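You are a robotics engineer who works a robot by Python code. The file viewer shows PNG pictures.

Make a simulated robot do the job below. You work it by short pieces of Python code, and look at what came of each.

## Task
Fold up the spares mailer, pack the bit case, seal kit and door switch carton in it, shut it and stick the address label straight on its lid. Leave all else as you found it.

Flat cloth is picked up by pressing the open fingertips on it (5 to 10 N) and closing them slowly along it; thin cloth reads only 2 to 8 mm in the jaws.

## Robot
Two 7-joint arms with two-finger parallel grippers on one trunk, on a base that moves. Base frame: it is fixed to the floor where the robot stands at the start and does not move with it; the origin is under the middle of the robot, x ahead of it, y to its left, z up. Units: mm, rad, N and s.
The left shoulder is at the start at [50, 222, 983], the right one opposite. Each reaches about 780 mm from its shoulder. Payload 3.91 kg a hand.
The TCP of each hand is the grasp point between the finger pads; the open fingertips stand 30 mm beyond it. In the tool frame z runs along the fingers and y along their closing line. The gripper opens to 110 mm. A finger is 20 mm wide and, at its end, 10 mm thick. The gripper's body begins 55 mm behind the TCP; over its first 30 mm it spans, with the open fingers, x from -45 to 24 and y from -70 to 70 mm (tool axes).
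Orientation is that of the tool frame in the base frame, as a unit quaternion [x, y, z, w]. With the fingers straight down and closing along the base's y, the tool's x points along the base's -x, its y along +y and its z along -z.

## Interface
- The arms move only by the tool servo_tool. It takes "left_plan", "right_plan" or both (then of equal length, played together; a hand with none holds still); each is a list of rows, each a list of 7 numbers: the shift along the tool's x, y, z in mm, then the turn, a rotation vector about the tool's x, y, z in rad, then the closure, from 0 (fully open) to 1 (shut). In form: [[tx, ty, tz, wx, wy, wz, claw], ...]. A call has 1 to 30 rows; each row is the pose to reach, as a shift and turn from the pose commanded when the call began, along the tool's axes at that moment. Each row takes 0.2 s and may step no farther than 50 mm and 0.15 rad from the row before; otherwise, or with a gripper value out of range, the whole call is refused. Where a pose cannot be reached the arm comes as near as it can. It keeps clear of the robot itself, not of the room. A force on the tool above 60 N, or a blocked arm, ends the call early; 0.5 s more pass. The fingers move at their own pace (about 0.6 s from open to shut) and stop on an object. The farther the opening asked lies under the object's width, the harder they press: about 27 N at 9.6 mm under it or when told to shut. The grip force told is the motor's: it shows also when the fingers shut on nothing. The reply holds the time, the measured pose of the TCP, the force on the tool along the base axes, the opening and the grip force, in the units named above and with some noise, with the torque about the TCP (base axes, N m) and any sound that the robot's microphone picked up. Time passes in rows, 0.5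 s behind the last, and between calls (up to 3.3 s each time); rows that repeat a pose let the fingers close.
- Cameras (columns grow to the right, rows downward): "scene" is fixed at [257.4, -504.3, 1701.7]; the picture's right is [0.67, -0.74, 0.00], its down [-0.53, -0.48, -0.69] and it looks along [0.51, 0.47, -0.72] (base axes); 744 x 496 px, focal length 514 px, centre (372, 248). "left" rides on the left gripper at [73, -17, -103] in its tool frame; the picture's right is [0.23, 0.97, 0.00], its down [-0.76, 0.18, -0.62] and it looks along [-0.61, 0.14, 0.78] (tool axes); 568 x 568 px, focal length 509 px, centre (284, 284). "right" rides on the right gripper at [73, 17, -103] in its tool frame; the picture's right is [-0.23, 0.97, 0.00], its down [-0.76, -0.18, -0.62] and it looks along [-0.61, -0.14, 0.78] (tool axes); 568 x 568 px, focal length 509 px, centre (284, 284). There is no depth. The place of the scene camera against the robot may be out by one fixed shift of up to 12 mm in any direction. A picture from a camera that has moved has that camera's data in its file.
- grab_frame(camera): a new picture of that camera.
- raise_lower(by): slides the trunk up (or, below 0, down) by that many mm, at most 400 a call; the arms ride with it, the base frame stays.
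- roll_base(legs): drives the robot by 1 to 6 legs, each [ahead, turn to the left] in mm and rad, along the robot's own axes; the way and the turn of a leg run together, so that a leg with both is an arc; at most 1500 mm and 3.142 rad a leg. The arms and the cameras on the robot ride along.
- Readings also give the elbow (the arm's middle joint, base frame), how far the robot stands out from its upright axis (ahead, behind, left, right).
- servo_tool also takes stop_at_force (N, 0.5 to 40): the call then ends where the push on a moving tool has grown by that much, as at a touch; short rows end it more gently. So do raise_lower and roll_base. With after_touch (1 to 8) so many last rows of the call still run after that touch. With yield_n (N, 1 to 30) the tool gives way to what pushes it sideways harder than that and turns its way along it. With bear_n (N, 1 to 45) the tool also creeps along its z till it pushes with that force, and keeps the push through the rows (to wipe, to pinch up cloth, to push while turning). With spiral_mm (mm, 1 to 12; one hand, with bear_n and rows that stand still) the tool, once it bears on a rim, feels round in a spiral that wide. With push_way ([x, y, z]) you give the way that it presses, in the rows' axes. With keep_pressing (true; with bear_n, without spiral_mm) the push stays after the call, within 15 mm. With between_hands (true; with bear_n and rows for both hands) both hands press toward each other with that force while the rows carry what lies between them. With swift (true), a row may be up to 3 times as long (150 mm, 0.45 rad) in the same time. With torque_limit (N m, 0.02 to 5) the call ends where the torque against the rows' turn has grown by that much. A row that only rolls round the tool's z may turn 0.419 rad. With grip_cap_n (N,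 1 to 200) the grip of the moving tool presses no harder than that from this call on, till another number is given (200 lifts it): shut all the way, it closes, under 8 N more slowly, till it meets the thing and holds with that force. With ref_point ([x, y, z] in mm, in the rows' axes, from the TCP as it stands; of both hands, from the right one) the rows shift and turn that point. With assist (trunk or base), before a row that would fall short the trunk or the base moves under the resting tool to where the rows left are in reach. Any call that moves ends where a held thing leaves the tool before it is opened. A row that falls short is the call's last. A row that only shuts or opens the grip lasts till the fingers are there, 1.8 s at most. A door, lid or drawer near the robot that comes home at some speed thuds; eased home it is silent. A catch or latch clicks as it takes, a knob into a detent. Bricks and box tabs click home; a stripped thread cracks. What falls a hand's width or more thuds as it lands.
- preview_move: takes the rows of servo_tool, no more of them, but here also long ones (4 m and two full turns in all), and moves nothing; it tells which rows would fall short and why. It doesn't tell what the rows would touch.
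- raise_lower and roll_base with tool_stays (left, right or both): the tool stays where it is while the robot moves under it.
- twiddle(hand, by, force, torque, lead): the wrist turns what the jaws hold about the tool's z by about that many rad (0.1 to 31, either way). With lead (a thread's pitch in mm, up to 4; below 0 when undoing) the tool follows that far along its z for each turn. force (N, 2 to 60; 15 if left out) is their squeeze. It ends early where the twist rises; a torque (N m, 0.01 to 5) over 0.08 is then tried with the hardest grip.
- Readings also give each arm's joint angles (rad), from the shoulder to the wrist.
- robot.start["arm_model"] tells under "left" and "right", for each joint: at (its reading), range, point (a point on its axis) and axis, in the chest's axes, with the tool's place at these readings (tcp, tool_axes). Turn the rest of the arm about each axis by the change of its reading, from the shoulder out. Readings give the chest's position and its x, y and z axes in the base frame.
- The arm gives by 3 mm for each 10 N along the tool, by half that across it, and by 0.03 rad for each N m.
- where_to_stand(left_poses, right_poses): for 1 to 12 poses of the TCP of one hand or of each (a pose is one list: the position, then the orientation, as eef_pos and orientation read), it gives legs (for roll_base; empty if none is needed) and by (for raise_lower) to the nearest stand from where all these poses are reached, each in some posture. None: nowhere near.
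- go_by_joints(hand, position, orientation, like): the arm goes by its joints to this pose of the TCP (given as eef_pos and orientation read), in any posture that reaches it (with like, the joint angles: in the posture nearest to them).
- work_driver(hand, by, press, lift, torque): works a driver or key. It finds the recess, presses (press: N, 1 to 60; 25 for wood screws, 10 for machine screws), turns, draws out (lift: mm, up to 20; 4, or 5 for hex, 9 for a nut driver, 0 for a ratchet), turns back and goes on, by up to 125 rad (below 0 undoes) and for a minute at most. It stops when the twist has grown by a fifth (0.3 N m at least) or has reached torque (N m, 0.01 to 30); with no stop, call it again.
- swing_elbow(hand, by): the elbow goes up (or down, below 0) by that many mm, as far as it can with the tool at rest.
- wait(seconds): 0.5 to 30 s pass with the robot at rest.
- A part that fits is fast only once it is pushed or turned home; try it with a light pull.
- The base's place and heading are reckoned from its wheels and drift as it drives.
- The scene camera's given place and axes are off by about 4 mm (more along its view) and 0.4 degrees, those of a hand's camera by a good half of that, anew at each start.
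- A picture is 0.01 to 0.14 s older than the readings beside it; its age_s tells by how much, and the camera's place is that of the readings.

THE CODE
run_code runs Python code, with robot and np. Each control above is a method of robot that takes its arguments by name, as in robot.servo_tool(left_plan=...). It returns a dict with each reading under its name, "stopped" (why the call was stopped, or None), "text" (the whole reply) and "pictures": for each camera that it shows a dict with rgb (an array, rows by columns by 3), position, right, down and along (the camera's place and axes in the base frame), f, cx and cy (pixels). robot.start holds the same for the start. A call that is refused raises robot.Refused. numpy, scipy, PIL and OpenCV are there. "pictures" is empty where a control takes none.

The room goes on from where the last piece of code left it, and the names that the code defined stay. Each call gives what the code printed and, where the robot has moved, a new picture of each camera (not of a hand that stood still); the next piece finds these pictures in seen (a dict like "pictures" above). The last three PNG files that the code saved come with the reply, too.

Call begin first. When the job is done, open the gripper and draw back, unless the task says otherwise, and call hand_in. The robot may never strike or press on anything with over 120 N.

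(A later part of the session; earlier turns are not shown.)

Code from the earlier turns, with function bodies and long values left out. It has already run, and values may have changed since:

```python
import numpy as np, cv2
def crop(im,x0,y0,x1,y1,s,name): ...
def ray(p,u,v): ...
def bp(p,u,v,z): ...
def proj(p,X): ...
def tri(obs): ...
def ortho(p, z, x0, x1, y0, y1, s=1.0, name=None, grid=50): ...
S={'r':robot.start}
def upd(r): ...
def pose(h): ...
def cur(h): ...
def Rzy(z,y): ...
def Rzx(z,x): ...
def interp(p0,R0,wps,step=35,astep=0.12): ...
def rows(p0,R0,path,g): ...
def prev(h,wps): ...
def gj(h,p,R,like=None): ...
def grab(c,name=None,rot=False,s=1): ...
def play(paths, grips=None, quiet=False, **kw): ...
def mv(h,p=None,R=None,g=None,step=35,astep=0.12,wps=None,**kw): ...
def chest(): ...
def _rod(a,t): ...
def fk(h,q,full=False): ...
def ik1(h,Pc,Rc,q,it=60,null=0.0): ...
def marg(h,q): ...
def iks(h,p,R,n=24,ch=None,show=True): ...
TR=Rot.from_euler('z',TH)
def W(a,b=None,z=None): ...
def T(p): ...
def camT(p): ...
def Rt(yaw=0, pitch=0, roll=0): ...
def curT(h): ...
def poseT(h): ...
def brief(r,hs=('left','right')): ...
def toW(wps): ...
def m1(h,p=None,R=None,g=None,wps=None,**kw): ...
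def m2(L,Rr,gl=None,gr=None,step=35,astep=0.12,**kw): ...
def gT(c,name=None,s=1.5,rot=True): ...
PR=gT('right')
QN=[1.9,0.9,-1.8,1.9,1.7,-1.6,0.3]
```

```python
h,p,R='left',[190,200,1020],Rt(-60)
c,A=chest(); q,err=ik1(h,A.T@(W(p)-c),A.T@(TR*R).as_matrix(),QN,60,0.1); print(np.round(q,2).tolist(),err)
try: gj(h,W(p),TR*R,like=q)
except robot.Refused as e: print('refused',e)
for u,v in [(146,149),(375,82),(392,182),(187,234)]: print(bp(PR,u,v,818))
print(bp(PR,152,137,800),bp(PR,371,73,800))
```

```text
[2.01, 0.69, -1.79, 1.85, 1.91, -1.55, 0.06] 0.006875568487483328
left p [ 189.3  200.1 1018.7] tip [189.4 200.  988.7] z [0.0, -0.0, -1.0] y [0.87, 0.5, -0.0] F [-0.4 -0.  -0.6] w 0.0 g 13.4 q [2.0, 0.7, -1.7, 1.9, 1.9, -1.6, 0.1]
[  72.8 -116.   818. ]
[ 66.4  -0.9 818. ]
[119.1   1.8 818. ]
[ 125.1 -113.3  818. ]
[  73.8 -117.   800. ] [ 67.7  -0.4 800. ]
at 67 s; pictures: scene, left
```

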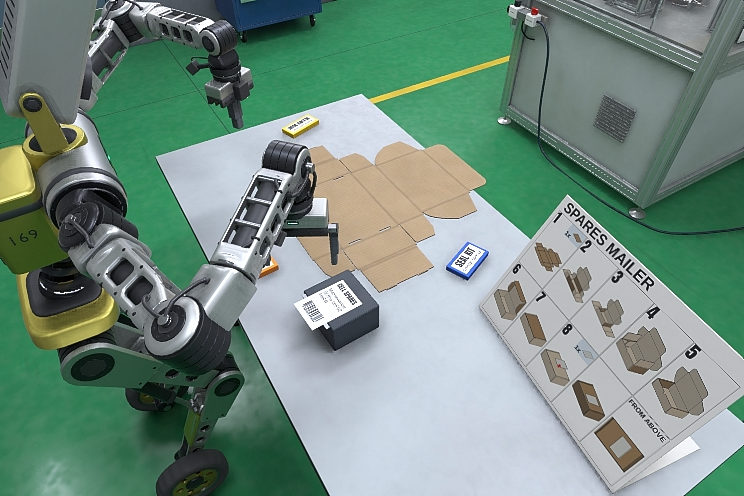

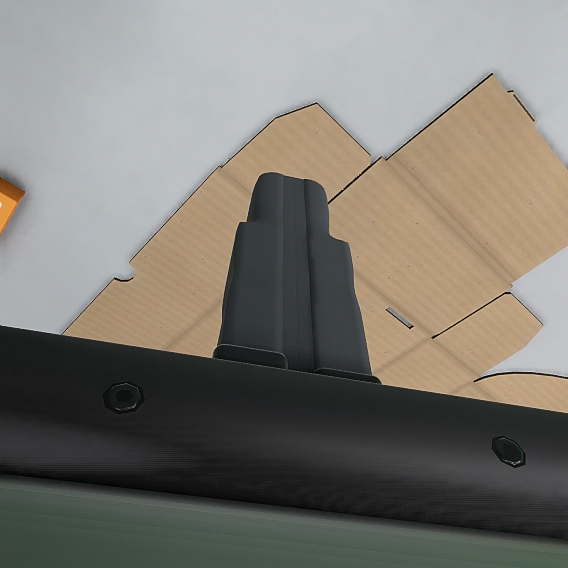

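```python
def gw(w): return float(np.clip(1-w/110,0,1))
def grip(h,w,n=3,**kw):
    p,R=cur(h); return play({h:[(p,R)]*n},{h:gw(w)},**kw)
m1('right',wps=[([96,-57,960],Rt(93))],g=gw(85))
m1('right',[96,-57,835],step=25)
grip('right',0,4,grip_cap_n=15)
m1('right',[96,-57,960],step=25)
```

```text
right p [ 92.3 -57.5 961. ] tip [ 92.3 -57.6 931. ] z [-0.0, -0.0, -1.0] y [-1.0, -0.05, 0.0] F [-0.  -0.9  0.6] w 85.0 g 0.0 q [1.9, 0.7, -1.7, 2.2, 1.8, -1.5, -0.1]
right p [ 93.1 -56.1 837.4] tip [ 93.1 -56.1 807.4] z [0.0, -0.0, -1.0] y [-1.0, -0.06, -0.0] F [ 0.3  0.1 -0.4] w 85.0 g 0.4 q [1.6, 0.6, -1.9, 2.2, 1.4, -1.3, -0.0]
right p [ 93.8 -55.9 837.9] tip [ 93.8 -55.9 807.9] z [0.0, -0.0, -1.0] y [-1.0, -0.06, -0.0] F [ 0.1  0.  -0.1] w 0.0 g 0.7 q [1.6, 0.6, -1.9, 2.2, 1.4, -1.3, -0.0]
right p [ 96.3 -55.9 960.5] tip [ 96.3 -55.9 930.5] z [0.0, -0.0, -1.0] y [-1.0, -0.06, -0.0] F [ 0.4  0.2 -0.9] w 0.0 g 0.7 q [1.8, 0.7, -1.7, 2.2, 1.8, -1.5, -0.1]
at 77 s; pictures: scene, right
```

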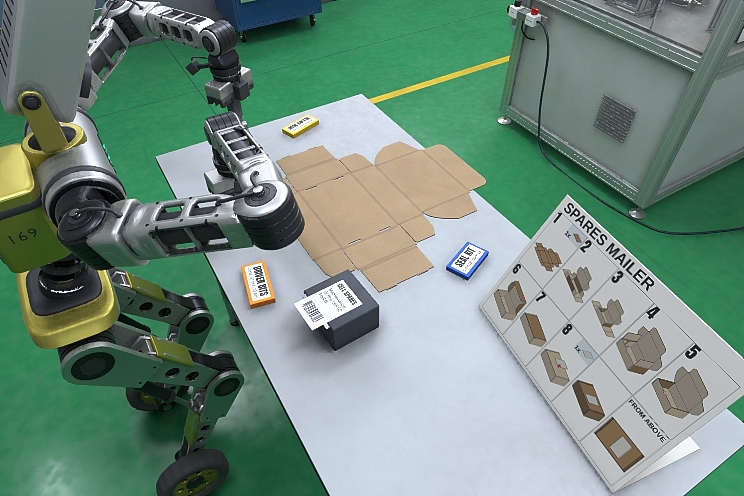

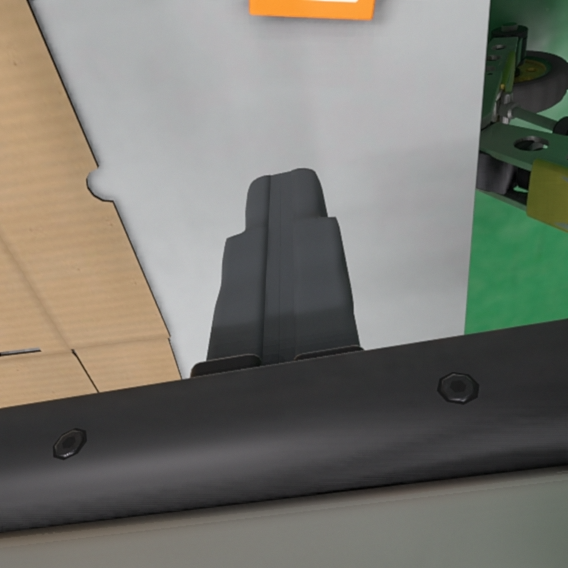

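```python
print(S['r']['text'])
m1('right',[80,-160,980],Rt(60),g=0)
PR=gT('right','a.png')
ortho(PR,818,-20,220,-240,20,4,'b.png',grid=20);
```

```text
t: 76.8
left_eef_pos: [859.9, 481.0, 1018.8]
left_orientation: [0.624, 0.782, -0.002, 0.001]
left_contact_force: [0.2, -0.2, -0.1]
left_wrist_torque: [-0.02, 0.01, -0.02]
left_width: 0.0
left_finger_force: 13.3
left_joint angles: [1.96, 0.702, -1.717, 1.855, 1.883, -1.59, 0.075]
left_elbow: [798.8, 758.3, 1198.4]
right_eef_pos: [695.7, 263.4, 960.5]
right_orientation: [-0.617, 0.787, -0.001, 0.0]
right_contact_force: [0.5, 0.1, -0.9]
right_wrist_torque: [0.0, 0.01, -0.01]
right_width: 0.0
right_finger_force: 0.7
right_joint angles: [1.841, 0.688, -1.688, 2.241, 1.768, -1.485, -0.082]
right_elbow: [584.6, -1.7, 1171.1]
right joints allow a turn about the tool's z of: [3.142, -2.967]
trunk travel left (down, up): [-348.0, 135.0]
robot x, y, heading: [422.4, 461.0, -0.282]
stands out: [473.0, 293.0, 462.0, 457.0]
chest position: [424.3, 457.5, 1107.6]
chest axes: [[0.9592, -0.2827, -0.0001], [0.2827, 0.9592, 0.0], [0.0001, 0.0, 1.0]]
right p [  78.9 -160.4  981.3] tip [  79.  -160.3  951.3] z [0.0, 0.0, -1.0] y [-0.87, 0.49, 0.0] F [ 0.2 -0.4  0.2] w 110.1 g 0.0 q [1.9, 1.1, -1.7, 2.4, 1.8, -1.6, 0.2]
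at 78 s; pictures: scene, right, a.png, b.png
```

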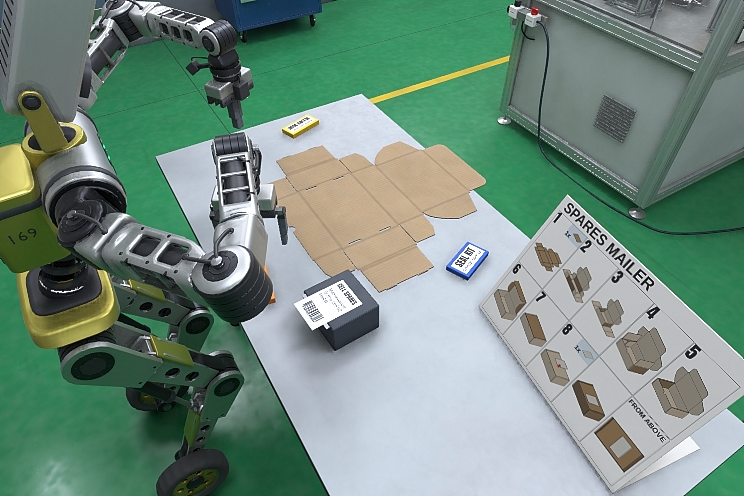

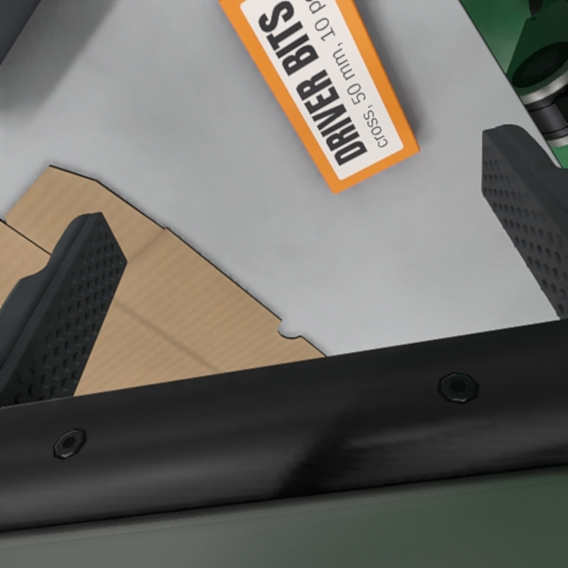

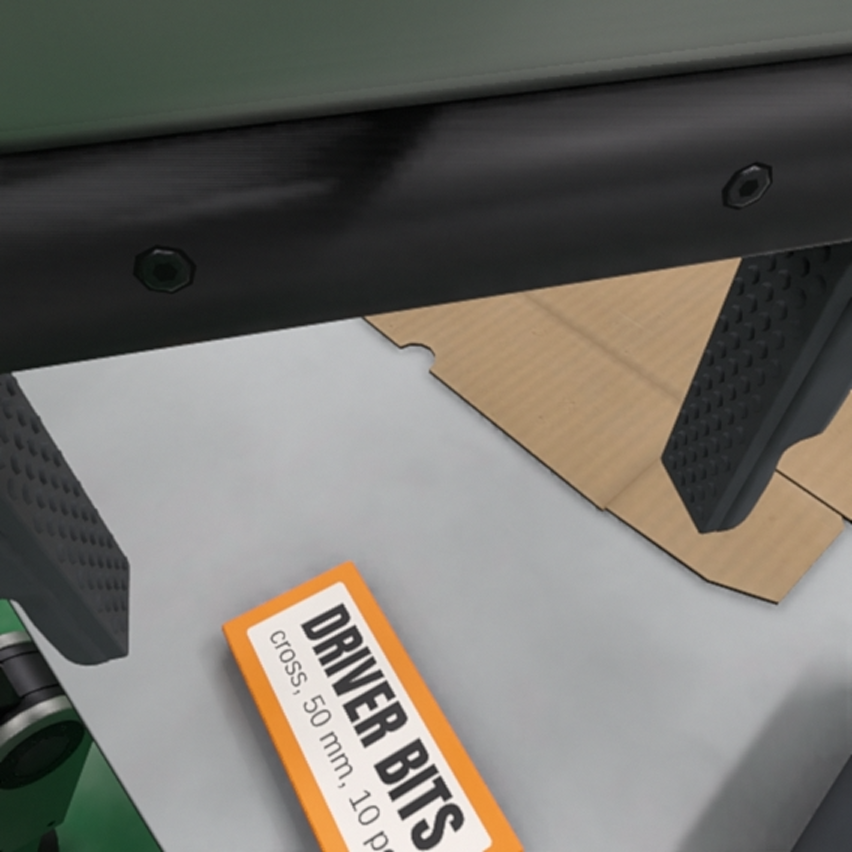

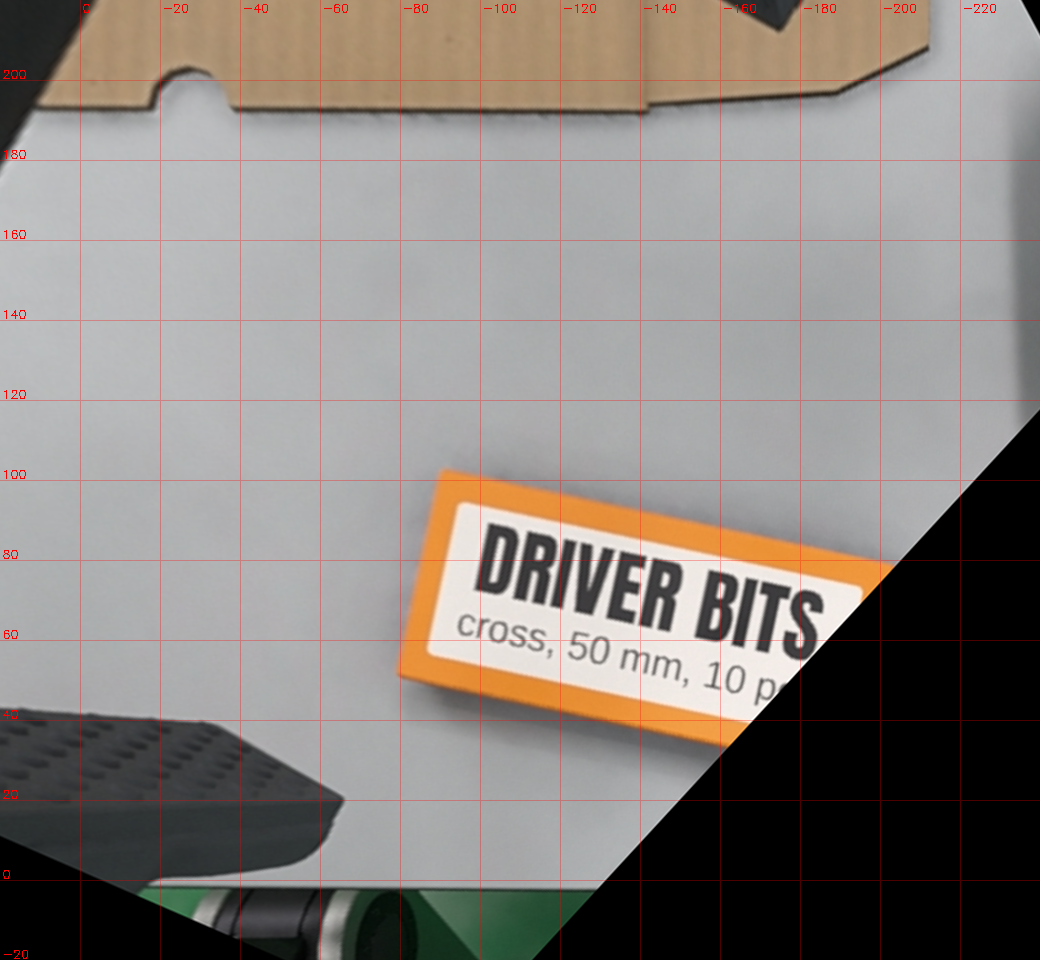

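```python
m1('right',[65,-141,900],Rt(78),g=gw(80))
m1('right',[65,-141,833],step=15)
r=upd(robot.wait(seconds=1));brief(r,('right',))
```

```text
right p [  62.8 -138.7  900. ] tip [  62.8 -138.7  870. ] z [-0.0, -0.0, -1.0] y [-0.98, 0.2, 0.0] F [ 0.1 -0.3 -0.1] w 84.6 g 0.1 q [1.8, 1.0, -1.8, 2.5, 1.5, -1.4, 0.0]
right p [  63.8 -141.8  833.2] tip [  63.8 -141.9  803.2] z [0.0, -0.0, -1.0] y [-0.98, 0.2, -0.0] F [-0.1  0.3  1. ] w 80.0 g 0.1 q [1.6, 1.0, -2.0, 2.4, 1.3, -1.3, 0.1]
right p [  64.1 -141.7  833.8] tip [  64.1 -141.7  803.8] z [0.0, -0.0, -1.0] y [-0.98, 0.2, -0.0] F [0.5 0.1 0.5] w 80.0 g 0.0 q [1.6, 1.0, -2.0, 2.4, 1.3, -1.3, 0.1]
at 82 s; pictures: scene, right
```

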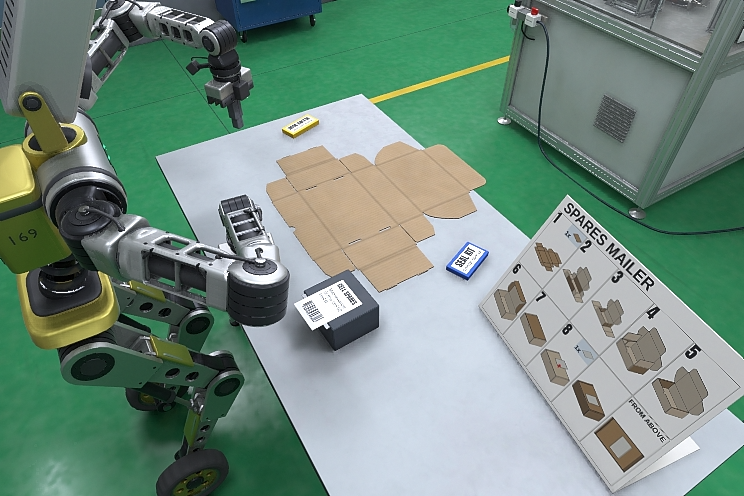

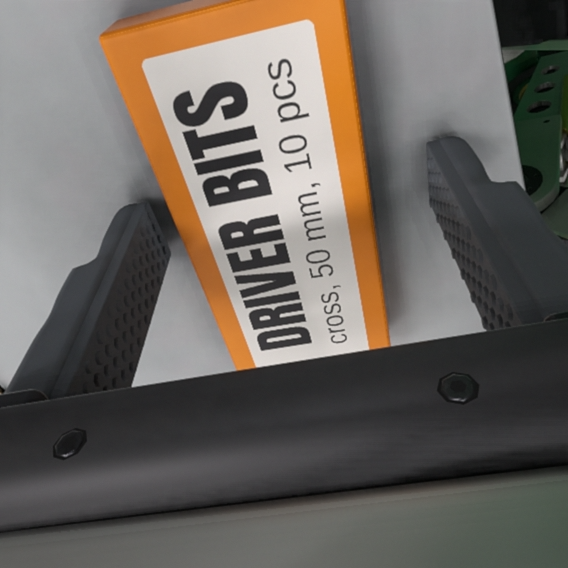

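```python
m1('right',[68,-141,832.5])
p,R=cur('right')
play({'right':[(p,R)]*9},{'right':[gw(w) for w in (74,68,63,59,55,52,49,49,49)]},grip_cap_n=200)
```

```text
right p [  67.3 -142.   833.7] tip [  67.3 -142.1  803.7] z [0.0, -0.0, -1.0] y [-0.98, 0.2, -0.0] F [ 0.5 -0.8  0.2] w 80.0 g 0.1 q [1.6, 1.0, -2.0, 2.4, 1.3, -1.3, 0.1]
right p [  67.2 -142.   833.6] tip [  67.2 -142.1  803.6] z [-0.0, -0.0, -1.0] y [-0.98, 0.2, 0.0] F [-0.9  0.1  0.1] w 54.6 g 15.5 q [1.6, 1.0, -2.0, 2.4, 1.3, -1.3, 0.1]
at 85 s; pictures: scene, right
```

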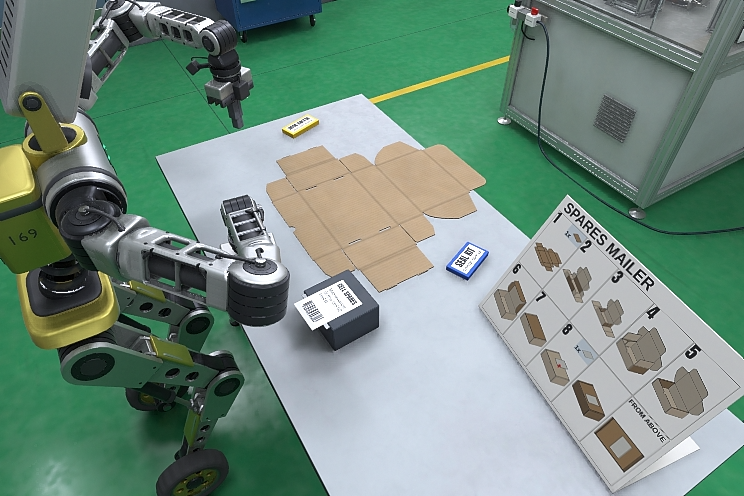

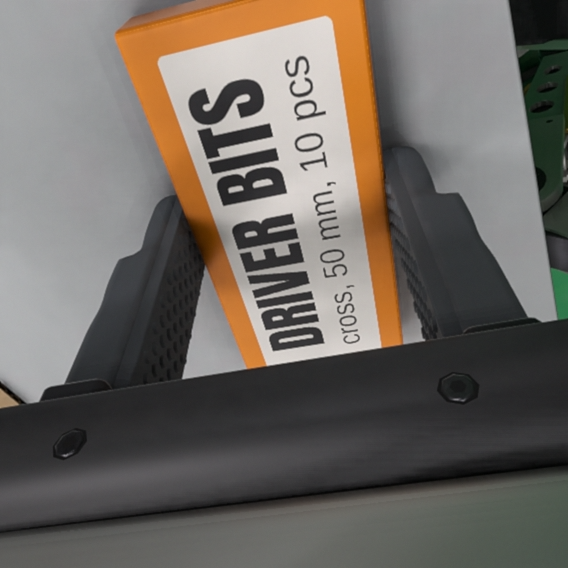

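```python
r=m1('right',[68,-141,870],step=10)
if r['right_width']>50:
    r=m1('right',wps=[([90,-160,970],Rt(78)),([140,-480,970],Rt(45))],step=25)
```

```text
right p [  66.3 -139.9  871.2] tip [  66.3 -140.   841.2] z [0.0, -0.0, -1.0] y [-0.98, 0.2, -0.0] F [ 0.4 -0.4 -0.5] w 54.6 g 14.9 q [1.7, 1.0, -1.9, 2.4, 1.4, -1.4, 0.0]
right p [ 141.9 -479.8  971.6] tip [ 142.1 -479.8  941.6] z [0.0, 0.0, -1.0] y [-0.71, 0.7, -0.0] F [ 0.6  0.6 -1.2] w 54.6 g 15.1 q [1.8, 1.6, -1.6, 1.6, 1.6, -1.8, -0.8]
at 90 s; pictures: scene, right
```

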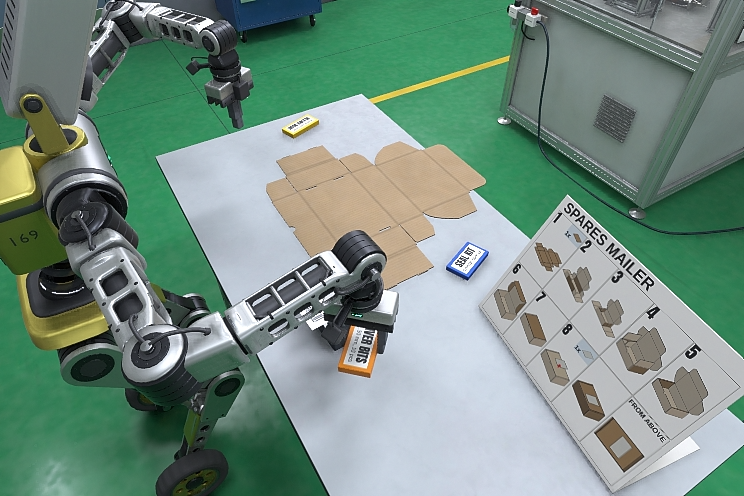

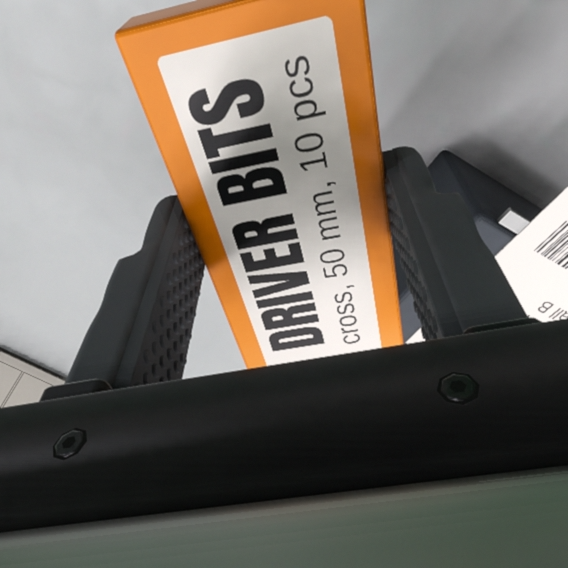

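```python
m1('right',wps=[([135,-510,970],Rt(45)),([135,-510,845],Rt(45))],step=25)
m1('right',[135,-510,828],step=3,stop_at_force=3)
grip('right',75,4)
m1('right',[135,-510,990],step=30)
```

```text
right p [ 136.8 -509.2  846.4] tip [ 136.9 -509.1  816.4] z [0.0, 0.0, -1.0] y [-0.71, 0.7, -0.0] F [-0.6 -0.2 -0.1] w 54.6 g 15.2 q [1.6, 1.6, -1.8, 1.5, 1.6, -1.3, -0.9]
right p [ 136.6 -510.3  833.1] tip [ 136.7 -510.3  803.1] z [0.0, -0.0, -1.0] y [-0.71, 0.7, -0.0] F [-0.1 -0.4 -0.1] w 54.6 g 15.9 q [1.5, 1.5, -1.8, 1.5, 1.6, -1.3, -0.9]
STOPPED stopped in row 6 (right hand): the force on the tool changed by as much as was asked; the commanded pose now lies on the row's line, as far along as the tool got
["stopped in row 6 (right hand): the force on the tool changed by as much as was asked; the commanded pose now lies on the row's line, as far along as the tool got"]
right p [ 136.6 -510.3  833.1] tip [ 136.7 -510.3  803.1] z [0.0, -0.0, -1.0] y [-0.71, 0.7, -0.0] F [ 0.1  0.  -0.1] w 74.7 g 0.0 q [1.5, 1.5, -1.8, 1.5, 1.6, -1.3, -0.9]
right p [ 135.3 -510.3  989.4] tip [ 135.4 -510.2  959.4] z [0.0, 0.0, -1.0] y [-0.71, 0.7, -0.0] F [-0.2 -0.5  1. ] w 74.7 g 0.1 q [1.7, 1.6, -1.5, 1.5, 1.5, -1.8, -0.9]
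at 97 s; pictures: scene, right
```

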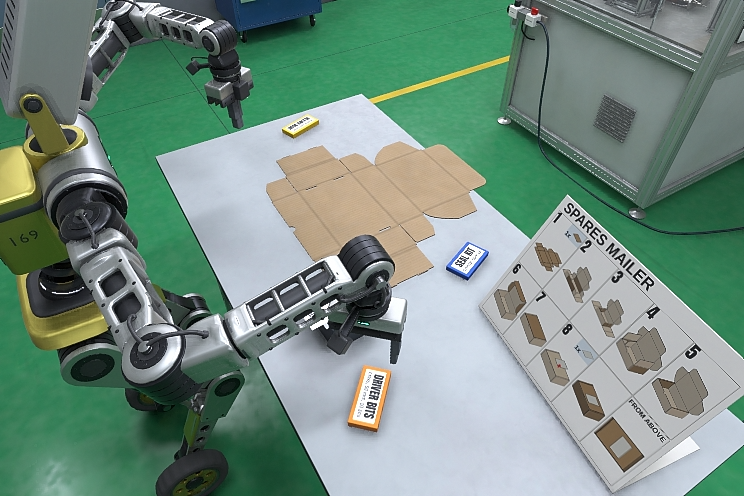

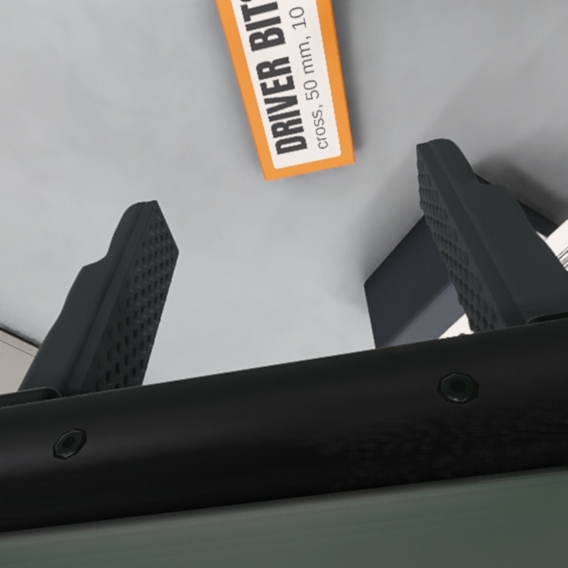

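```python
m2([([250,120,1040],Rt(-30))],[([135,-510,1020],Rt(45)),([250,-150,1040],Rt(30))],gl=0,gr=0)
upd(robot.wait(seconds=1))
PL=gT('left');PR=gT('right')
ortho(PL,801.6,180,620,-320,320,2,'a.png',grid=20);ortho(PR,801.6,180,620,-320,320,2,'b.png',grid=20);
```

```text
left p [ 250.5  121.1 1040.1] tip [ 250.5  121.1 1010.1] z [0.0, 0.0, -1.0] y [0.5, 0.86, 0.0] F [-0.3  0.3 -1. ] w 109.6 g 0.0 q [2.0, 0.4, -1.7, 1.4, 1.9, -1.6, 0.5]
right p [ 252.1 -150.4 1040.2] tip [ 251.8 -150.5 1010.2] z [-0.01, -0.0, -1.0] y [-0.5, 0.87, 0.0] F [-0.5 -0.3 -0.6] w 109.6 g 0.2 q [1.8, 0.7, -1.5, 1.6, 1.7, -1.8, 0.4]
at 101 s; pictures: scene, right, left, a.png, b.png
```

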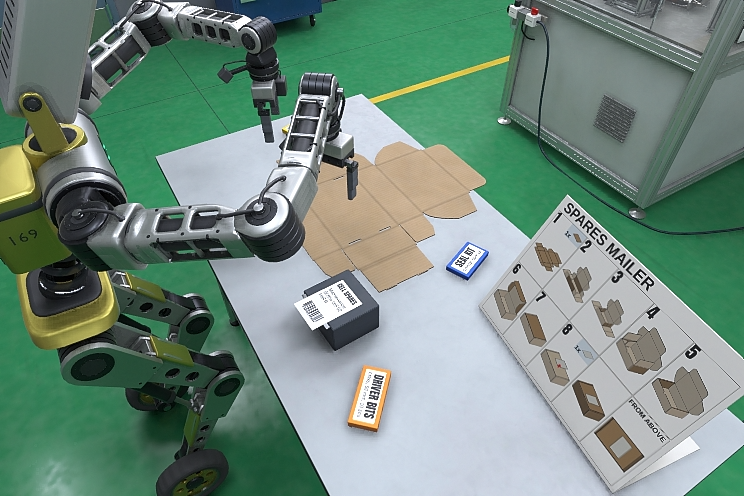

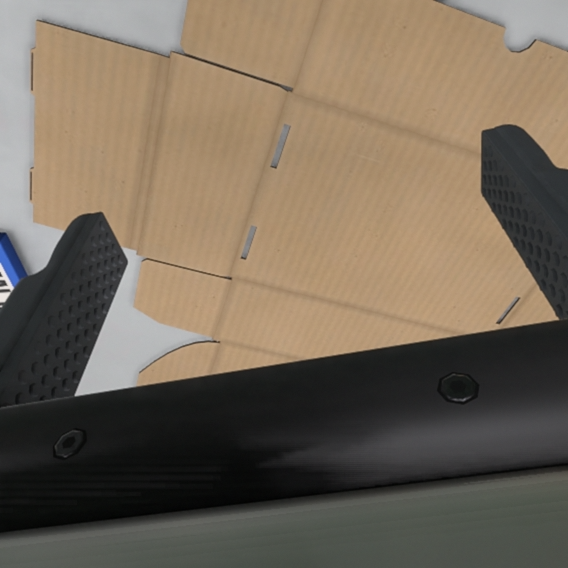

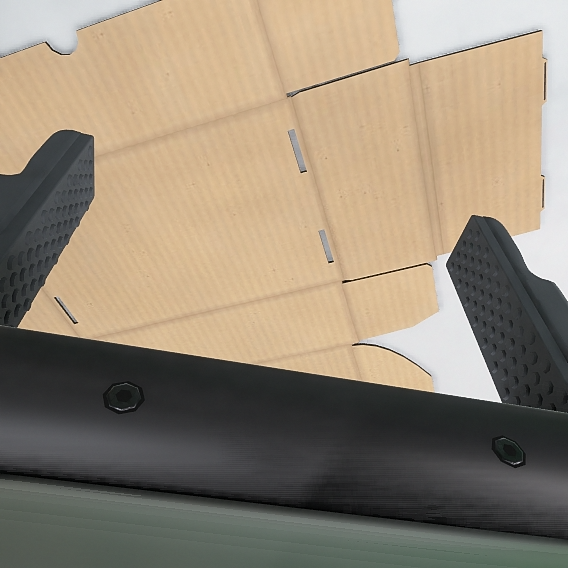

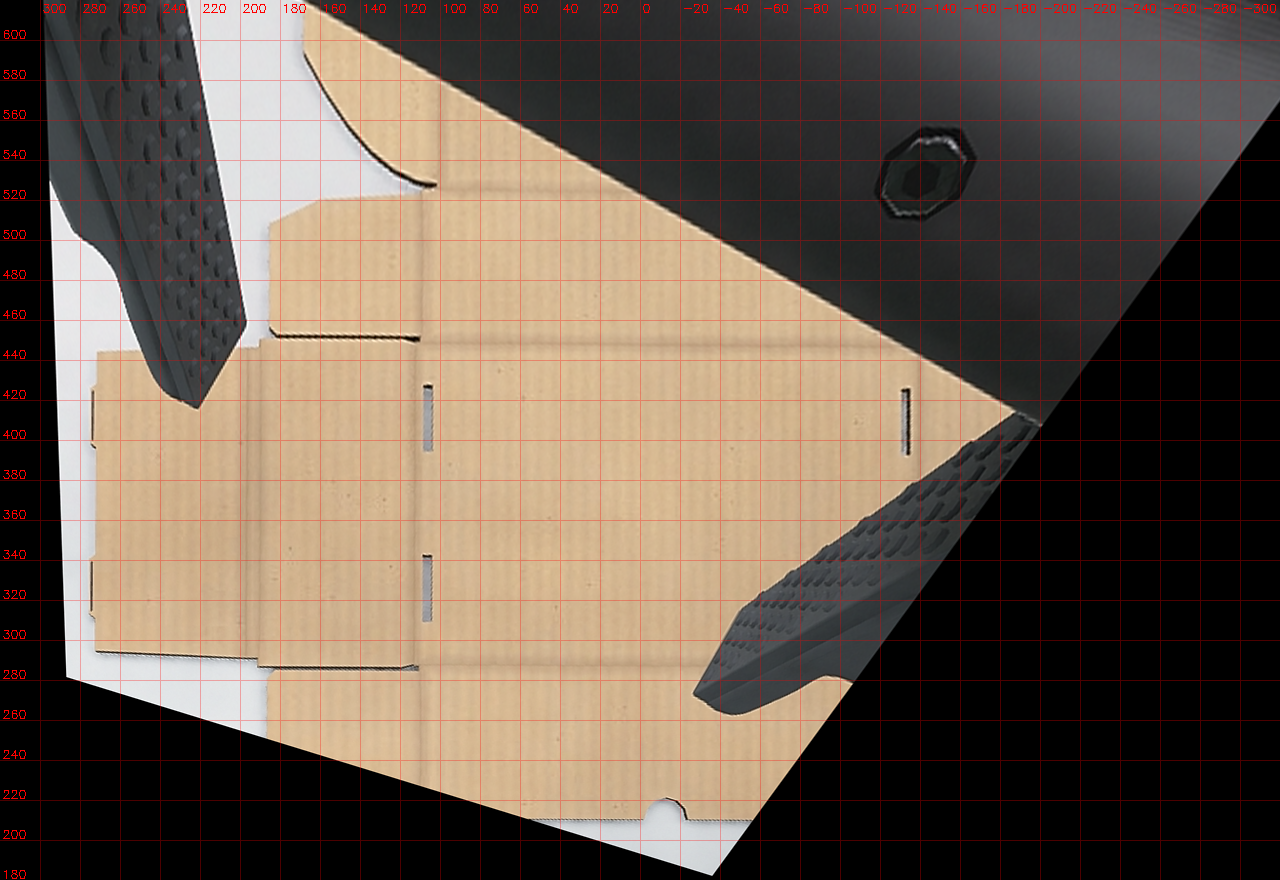

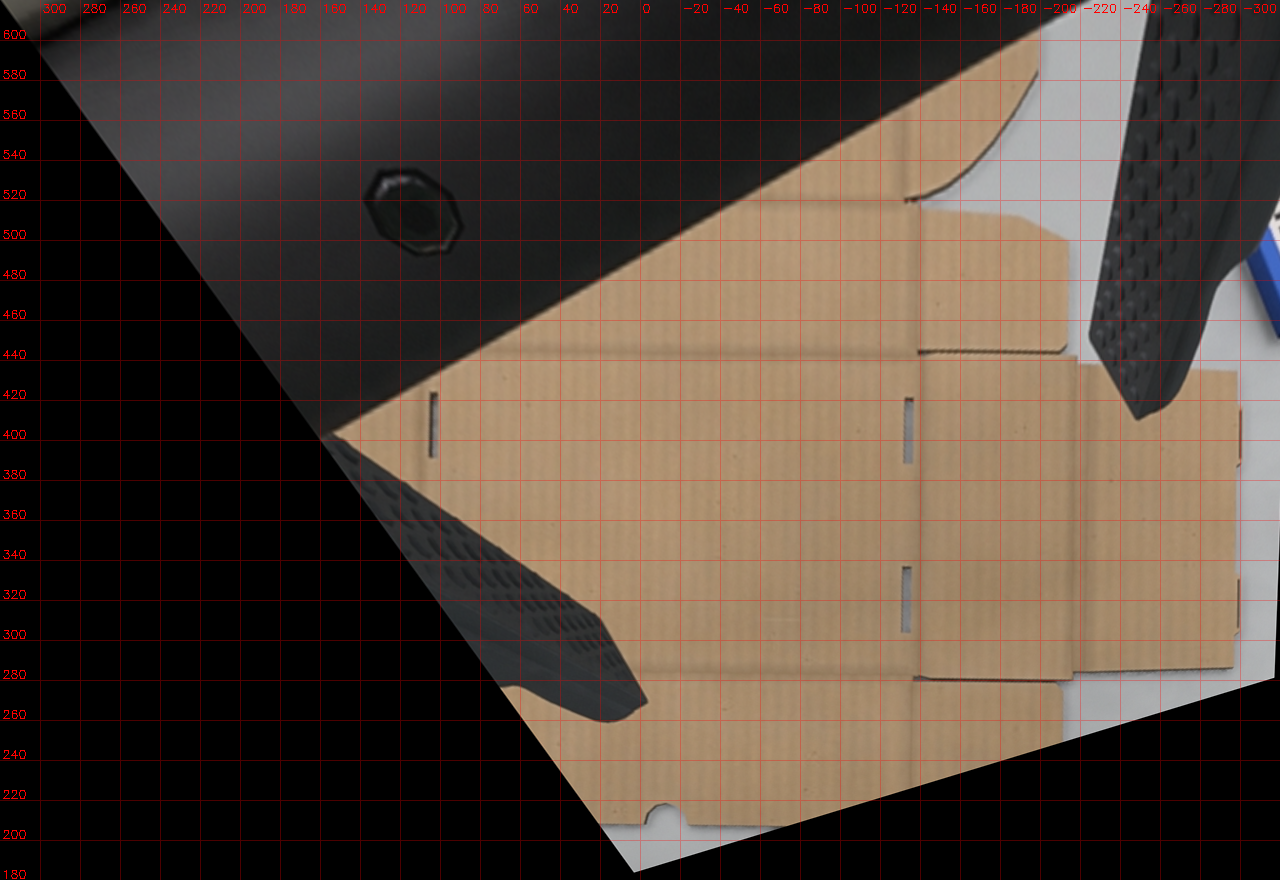

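```python
m2([([305,65,900],Rt(-80))],[([305,-90,900],Rt(80))],gl=gw(3),gr=gw(3))
m2([([305,65,836],Rt(-80))],[([305,-90,836],Rt(80))],step=15)
def hold_rows(hs,n): return {h:[cur(h)]*n for h in hs}
r=play(hold_rows(('left','right'),6),bear_n=6)
```

```text
left p [305.8  66.8 900.7] tip [305.8  67.  870.7] z [0.0, 0.0, -1.0] y [0.98, 0.17, 0.0] F [-0.4 -0.2 -0.3] w 2.1 g 0.0 q [1.6, 0.1, -1.8, 1.1, 1.7, -1.4, -0.4]
right p [307.5 -90.6 899.1] tip [307.3 -90.5 869.1] z [-0.0, 0.0, -1.0] y [-0.98, 0.17, 0.01] F [-0.6  0.  -0.1] w 2.8 g 0.1 q [1.5, 0.5, -1.6, 1.3, 1.5, -1.5, -0.5]
left p [305.2  64.5 838.2] tip [305.2  64.7 808.2] z [0.0, 0.0, -1.0] y [0.98, 0.17, 0.0] F [-0.1  0.5  0.1] w 2.1 g 0.1 q [1.5, 0.1, -1.8, 1.0, 1.6, -1.3, -0.5]
right p [305.  -89.8 834.9] tip [304.9 -89.6 804.9] z [-0.0, 0.0, -1.0] y [-0.98, 0.17, 0.01] F [-0.3  0.1  0.1] w 2.8 g 0.1 q [1.4, 0.5, -1.6, 1.3, 1.5, -1.4, -0.6]
left p [305.6  65.7 833.9] tip [305.7  65.8 803.9] z [0.0, 0.0, -1.0] y [0.98, 0.17, 0.0] F [0.2 1.6 6. ] w 2.1 g 0.0 q [1.5, 0.1, -1.8, 1.0, 1.6, -1.3, -0.5]
right p [305.3 -88.4 832.9] tip [305.3 -88.3 802.9] z [-0.0, 0.0, -1.0] y [-0.98, 0.17, 0.0] F [-0.2  0.1  5. ] w 2.7 g 0.0 q [1.4, 0.5, -1.6, 1.3, 1.5, -1.4, -0.6]
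at 106 s; pictures: scene, right, left
```

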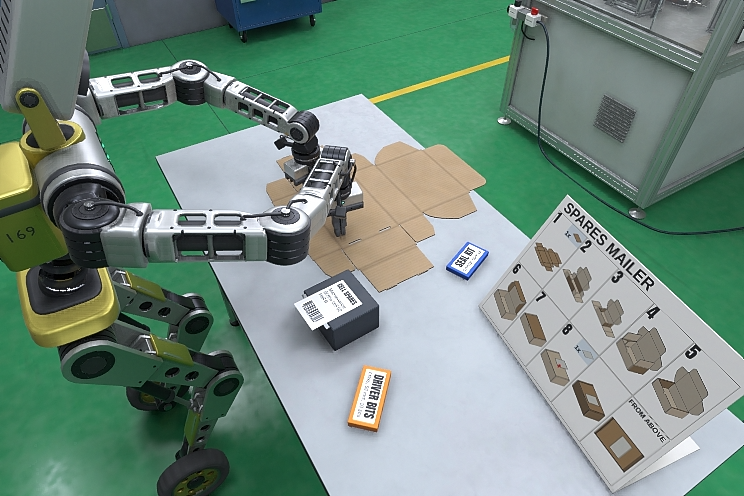

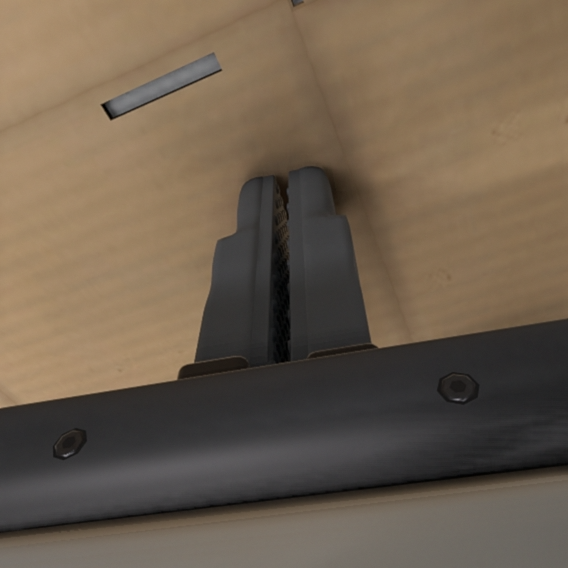

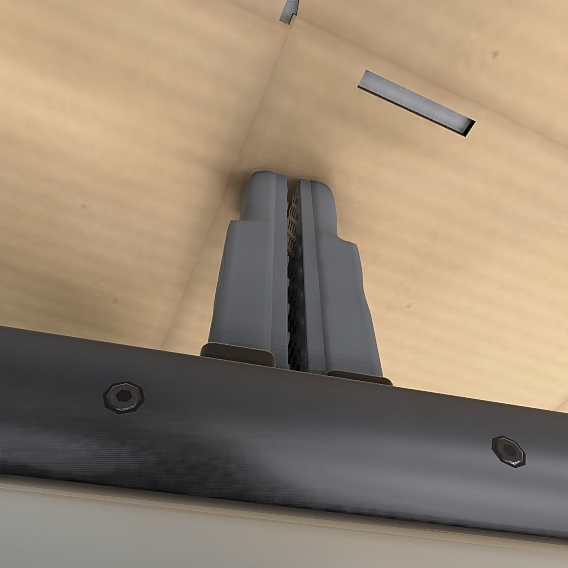

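```python
def drag(d,hs=('left','right'),n=6,step=8,**kw):
    paths={}
    for h in hs:
        p,R=curT(h); paths[h]=interp(*cur(h),toW([(p+np.array([d[0],d[1],0]),R)]),step)
    return play(paths,bear_n=n,**kw)
drag([-20,55]);
```

```text
left p [285.8 119.8 833.7] tip [285.8 119.8 803.7] z [0.0, 0.0, -1.0] y [0.98, 0.17, 0.0] F [ 0.3 -2.1  6.6] w 2.1 g 0.0 q [1.5, 0.3, -1.8, 1.3, 1.6, -1.3, -0.4]
right p [285.8 -35.4 833.1] tip [285.8 -35.5 803.1] z [0.0, -0.0, -1.0] y [-0.98, 0.17, -0.0] F [ 1.4 -2.   6. ] w 2.7 g 0.0 q [1.4, 0.4, -1.6, 1.3, 1.4, -1.4, -0.4]
at 108 s; pictures: scene, right, left
```

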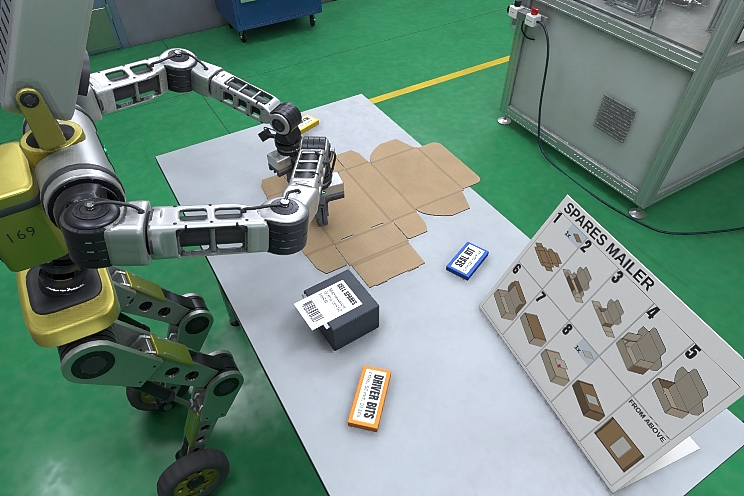

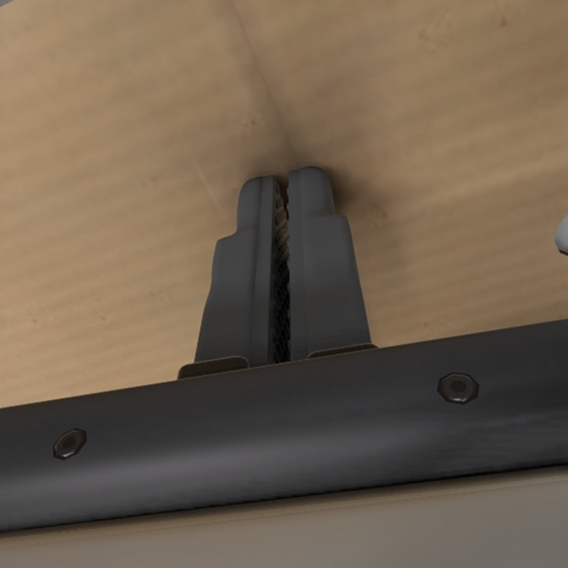

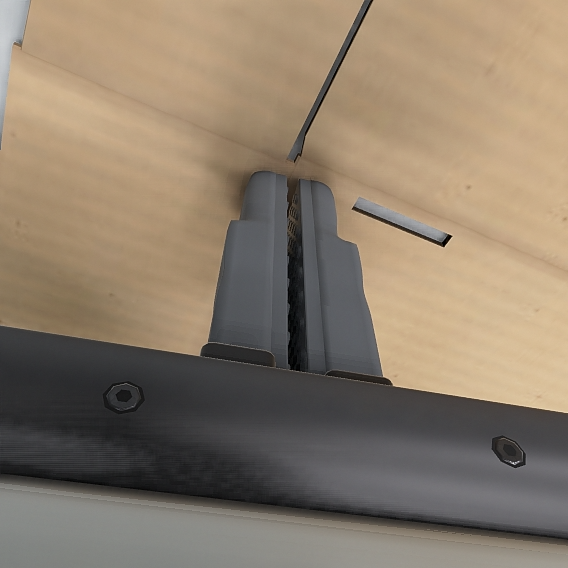

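```python
pl=camT(seen['left']); print(bp(pl,356,203,801.6),bp(pl,450,241,801.6))
m2([([286,120,845],Rt(-80))],[([286,-35,845],Rt(80))])
m2([([310,80,845],Rt(-80)),([310,80,836],Rt(-80))],[([310,-75,845],Rt(80)),([310,-75,836],Rt(80))],step=15)
r=play(hold_rows(('left','right'),6),bear_n=14)
pl0=gT('left','a.png',1,False)
drag([-20,30],n=14,step=3);
```

```text
[305.4 129.2 801.6] [338.9 128.8 801.6]
left p [285.7 120.5 841.4] tip [285.6 120.6 811.4] z [-0.0, 0.0, -1.0] y [0.98, 0.17, -0.0] F [-0.7  0.6  0.4] w 2.1 g 0.0 q [1.5, 0.3, -1.8, 1.3, 1.6, -1.3, -0.4]
right p [285.7 -33.9 843.8] tip [285.7 -33.9 813.8] z [0.0, 0.0, -1.0] y [-0.98, 0.17, 0.0] F [-0.7  0.2 -0.6] w 2.7 g 0.0 q [1.4, 0.4, -1.6, 1.4, 1.4, -1.5, -0.4]
left p [309.8  80.9 832.3] tip [309.8  81.  802.3] z [0.0, 0.0, -1.0] y [0.98, 0.17, 0.0] F [-0.   0.7  1.9] w 2.1 g 0.0 q [1.5, 0.1, -1.8, 1.0, 1.6, -1.4, -0.5]
right p [309.4 -74.4 834. ] tip [309.5 -74.4 804. ] z [0.0, -0.0, -1.0] y [-0.98, 0.17, -0.0] F [ 0.6 -0.9  0. ] w 2.7 g 0.1 q [1.4, 0.4, -1.6, 1.3, 1.4, -1.4, -0.5]
left p [309.7  81.  832.2] tip [309.9  81.1 802.2] z [0.01, 0.0, -1.0] y [0.98, 0.17, 0.01] F [-0.6  1.6 14. ] w 2.1 g 0.0 q [1.5, 0.1, -1.8, 1.0, 1.6, -1.4, -0.5]
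right p [308.3 -74.6 832.9] tip [308.4 -74.5 802.9] z [0.0, 0.0, -1.0] y [-0.98, 0.17, -0.0] F [-0.7 -2.7 14.3] w 2.7 g 0.1 q [1.4, 0.4, -1.6, 1.3, 1.4, -1.4, -0.5]
left p [290.6 107.7 832.4] tip [290.9 107.5 802.4] z [0.01, -0.01, -1.0] y [0.99, 0.17, 0.01] F [ 2.6 -3.8 13.2] w 1.8 g 0.0 q [1.5, 0.3, -1.8, 1.2, 1.6, -1.3, -0.4]
right p [290.7 -46.  833.6] tip [291.  -46.1 803.6] z [0.01, -0.0, -1.0] y [-0.98, 0.18, -0.01] F [ 2.1 -6.1 13.6] w 1.9 g 0.0 q [1.4, 0.4, -1.6, 1.3, 1.4, -1.5, -0.4]
at 115 s; pictures: scene, right, left, a.png
```

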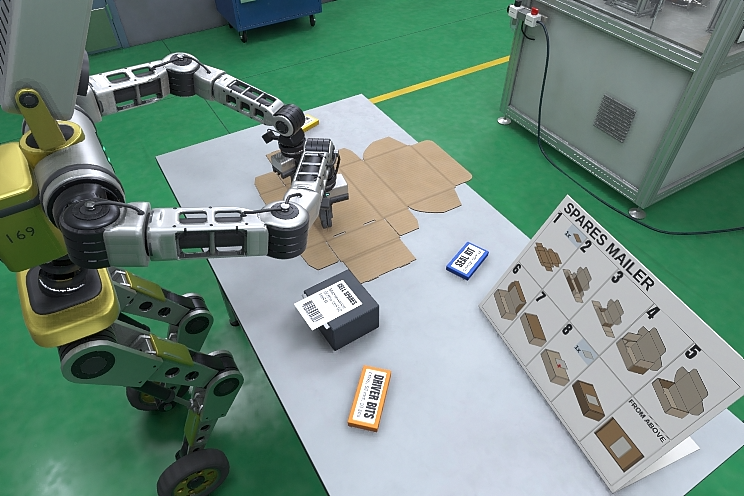

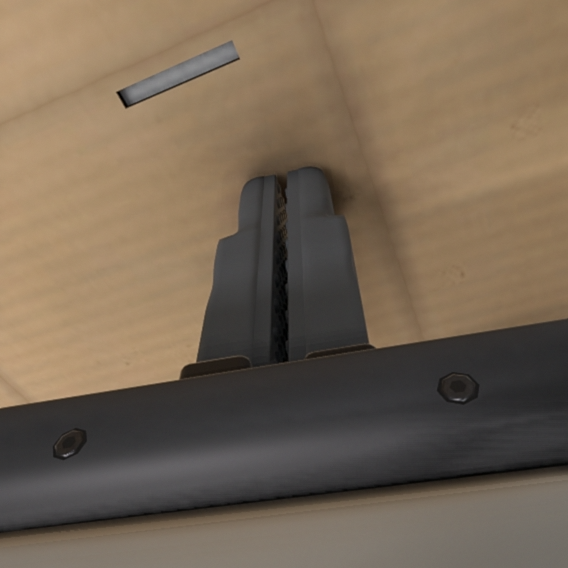

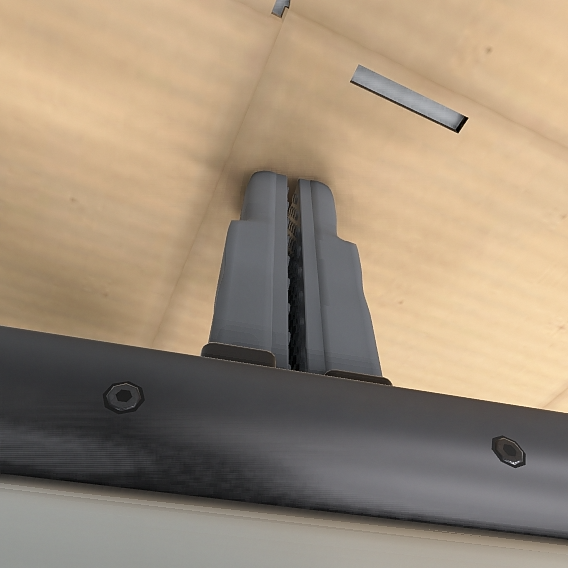

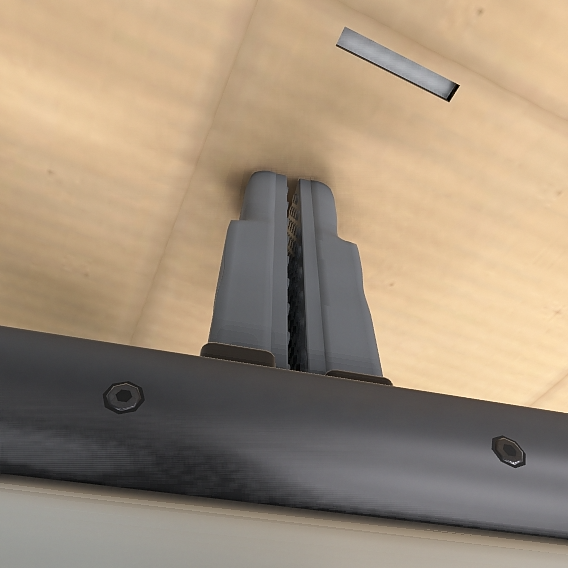

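```python
def slotL(pl,uv): return [bp(pl,u,v,801.6) for u,v in uv]
pl=camT(seen['left']); print(slotL(pl,[(355,73),(464,125)]))
m2([([291,108,845],Rt(-80))],[([291,-46,845],Rt(80))],quiet=True)
m2([([335,95,845],Rt(-80)),([335,95,836],Rt(-80))],[([335,-55,845],Rt(80)),([335,-55,836],Rt(80))],step=15,quiet=True)
r=play(hold_rows(('left','right'),6),bear_n=16)
drag([-120,45],n=16,step=4.5);
```

```text
[array([294.3, 148.6, 801.6]), array([328.1, 148. , 801.6])]
left p [333.8  99.2 831.5] tip [333.6  99.3 801.5] z [-0.01, 0.0, -1.0] y [0.98, 0.17, -0.01] F [-5.8  2.7 17.9] w 2.2 g 0.0 q [1.5, 0.1, -1.7, 0.9, 1.6, -1.4, -0.6]
right p [332.8 -51.8 832.6] tip [332.6 -51.7 802.6] z [-0.01, 0.0, -1.0] y [-0.99, 0.17, 0.01] F [-3.5 -3.3 15.5] w 2.1 g 0.0 q [1.4, 0.3, -1.5, 1.0, 1.4, -1.5, -0.6]
left p [218.6 140.7 832.2] tip [218.8 140.7 802.2] z [0.01, -0.0, -1.0] y [0.98, 0.17, 0.01] F [ 5.2 -2.8 15.4] w 1.4 g 0.0 q [1.5, 0.5, -1.7, 1.7, 1.5, -1.4, -0.2]
right p [216.7  -6.5 832.2] tip [216.8  -6.5 802.2] z [0.0, 0.0, -1.0] y [-0.98, 0.17, -0.0] F [ 6.6 -2.7 17.1] w 2.1 g 0.0 q [1.3, 0.4, -1.6, 1.6, 1.3, -1.5, -0.2]
at 125 s; pictures: scene, right, left
```

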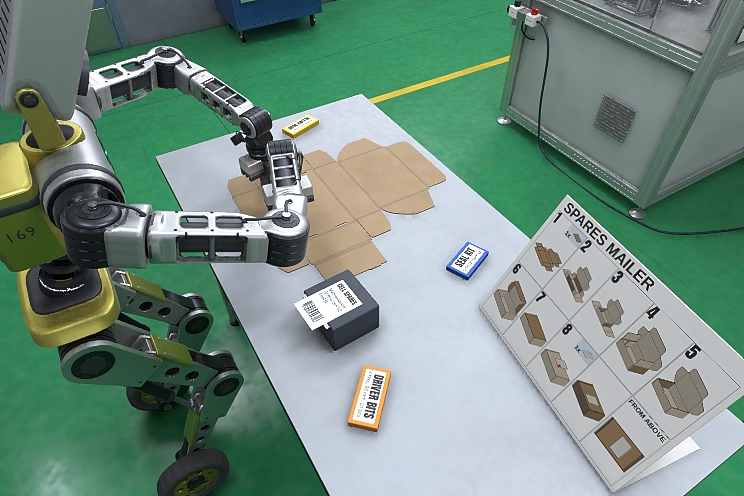

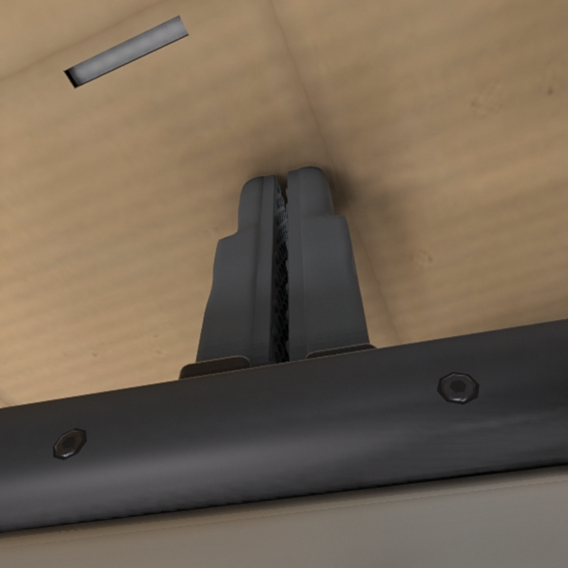

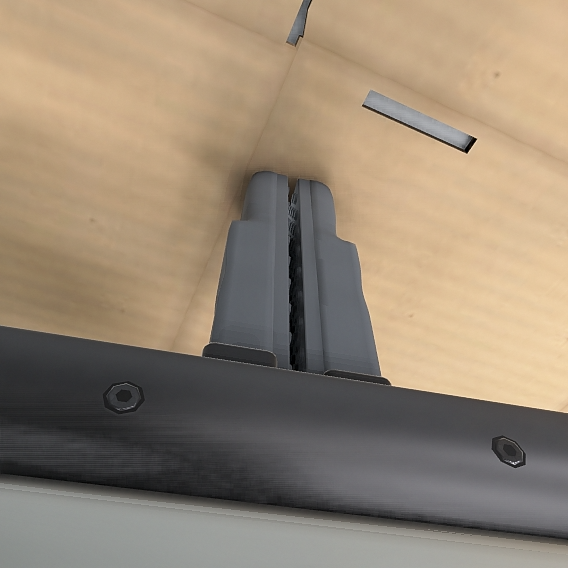

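```python
pl=camT(seen['left']); print(slotL(pl,[(366,97),(472,146)]))
m2([([219,141,845],Rt(-80))],[([217,-6,845],Rt(80))],quiet=True)
m2([([330,115,845],Rt(-80)),([330,115,836],Rt(-80))],[([330,-35,845],Rt(80)),([330,-35,836],Rt(80))],step=20,quiet=True)
r=play(hold_rows(('left','right'),6),bear_n=16,quiet=True)
drag([-100,25],n=16,step=4,quiet=True);drag([-95,25],n=16,step=4);
```

```text
[array([226.8, 177.1, 801.6]), array([260.5, 176.8, 801.6])]
left p [137.1 165.  833.9] tip [137.2 165.  803.9] z [0.0, 0.0, -1.0] y [0.98, 0.17, 0.0] F [ 6.9 -0.5 18.6] w 1.6 g 0.0 q [1.4, 0.7, -1.7, 2.0, 1.3, -1.4, 0.0]
right p [135.6  13.6 832.6] tip [135.6  13.7 802.6] z [0.0, 0.0, -1.0] y [-0.98, 0.17, -0.0] F [ 5.5 -3.4 16.7] w 3.0 g 1.1 q [1.2, 0.4, -1.5, 1.9, 1.2, -1.6, 0.1]
at 141 s; pictures: scene, right, left
```

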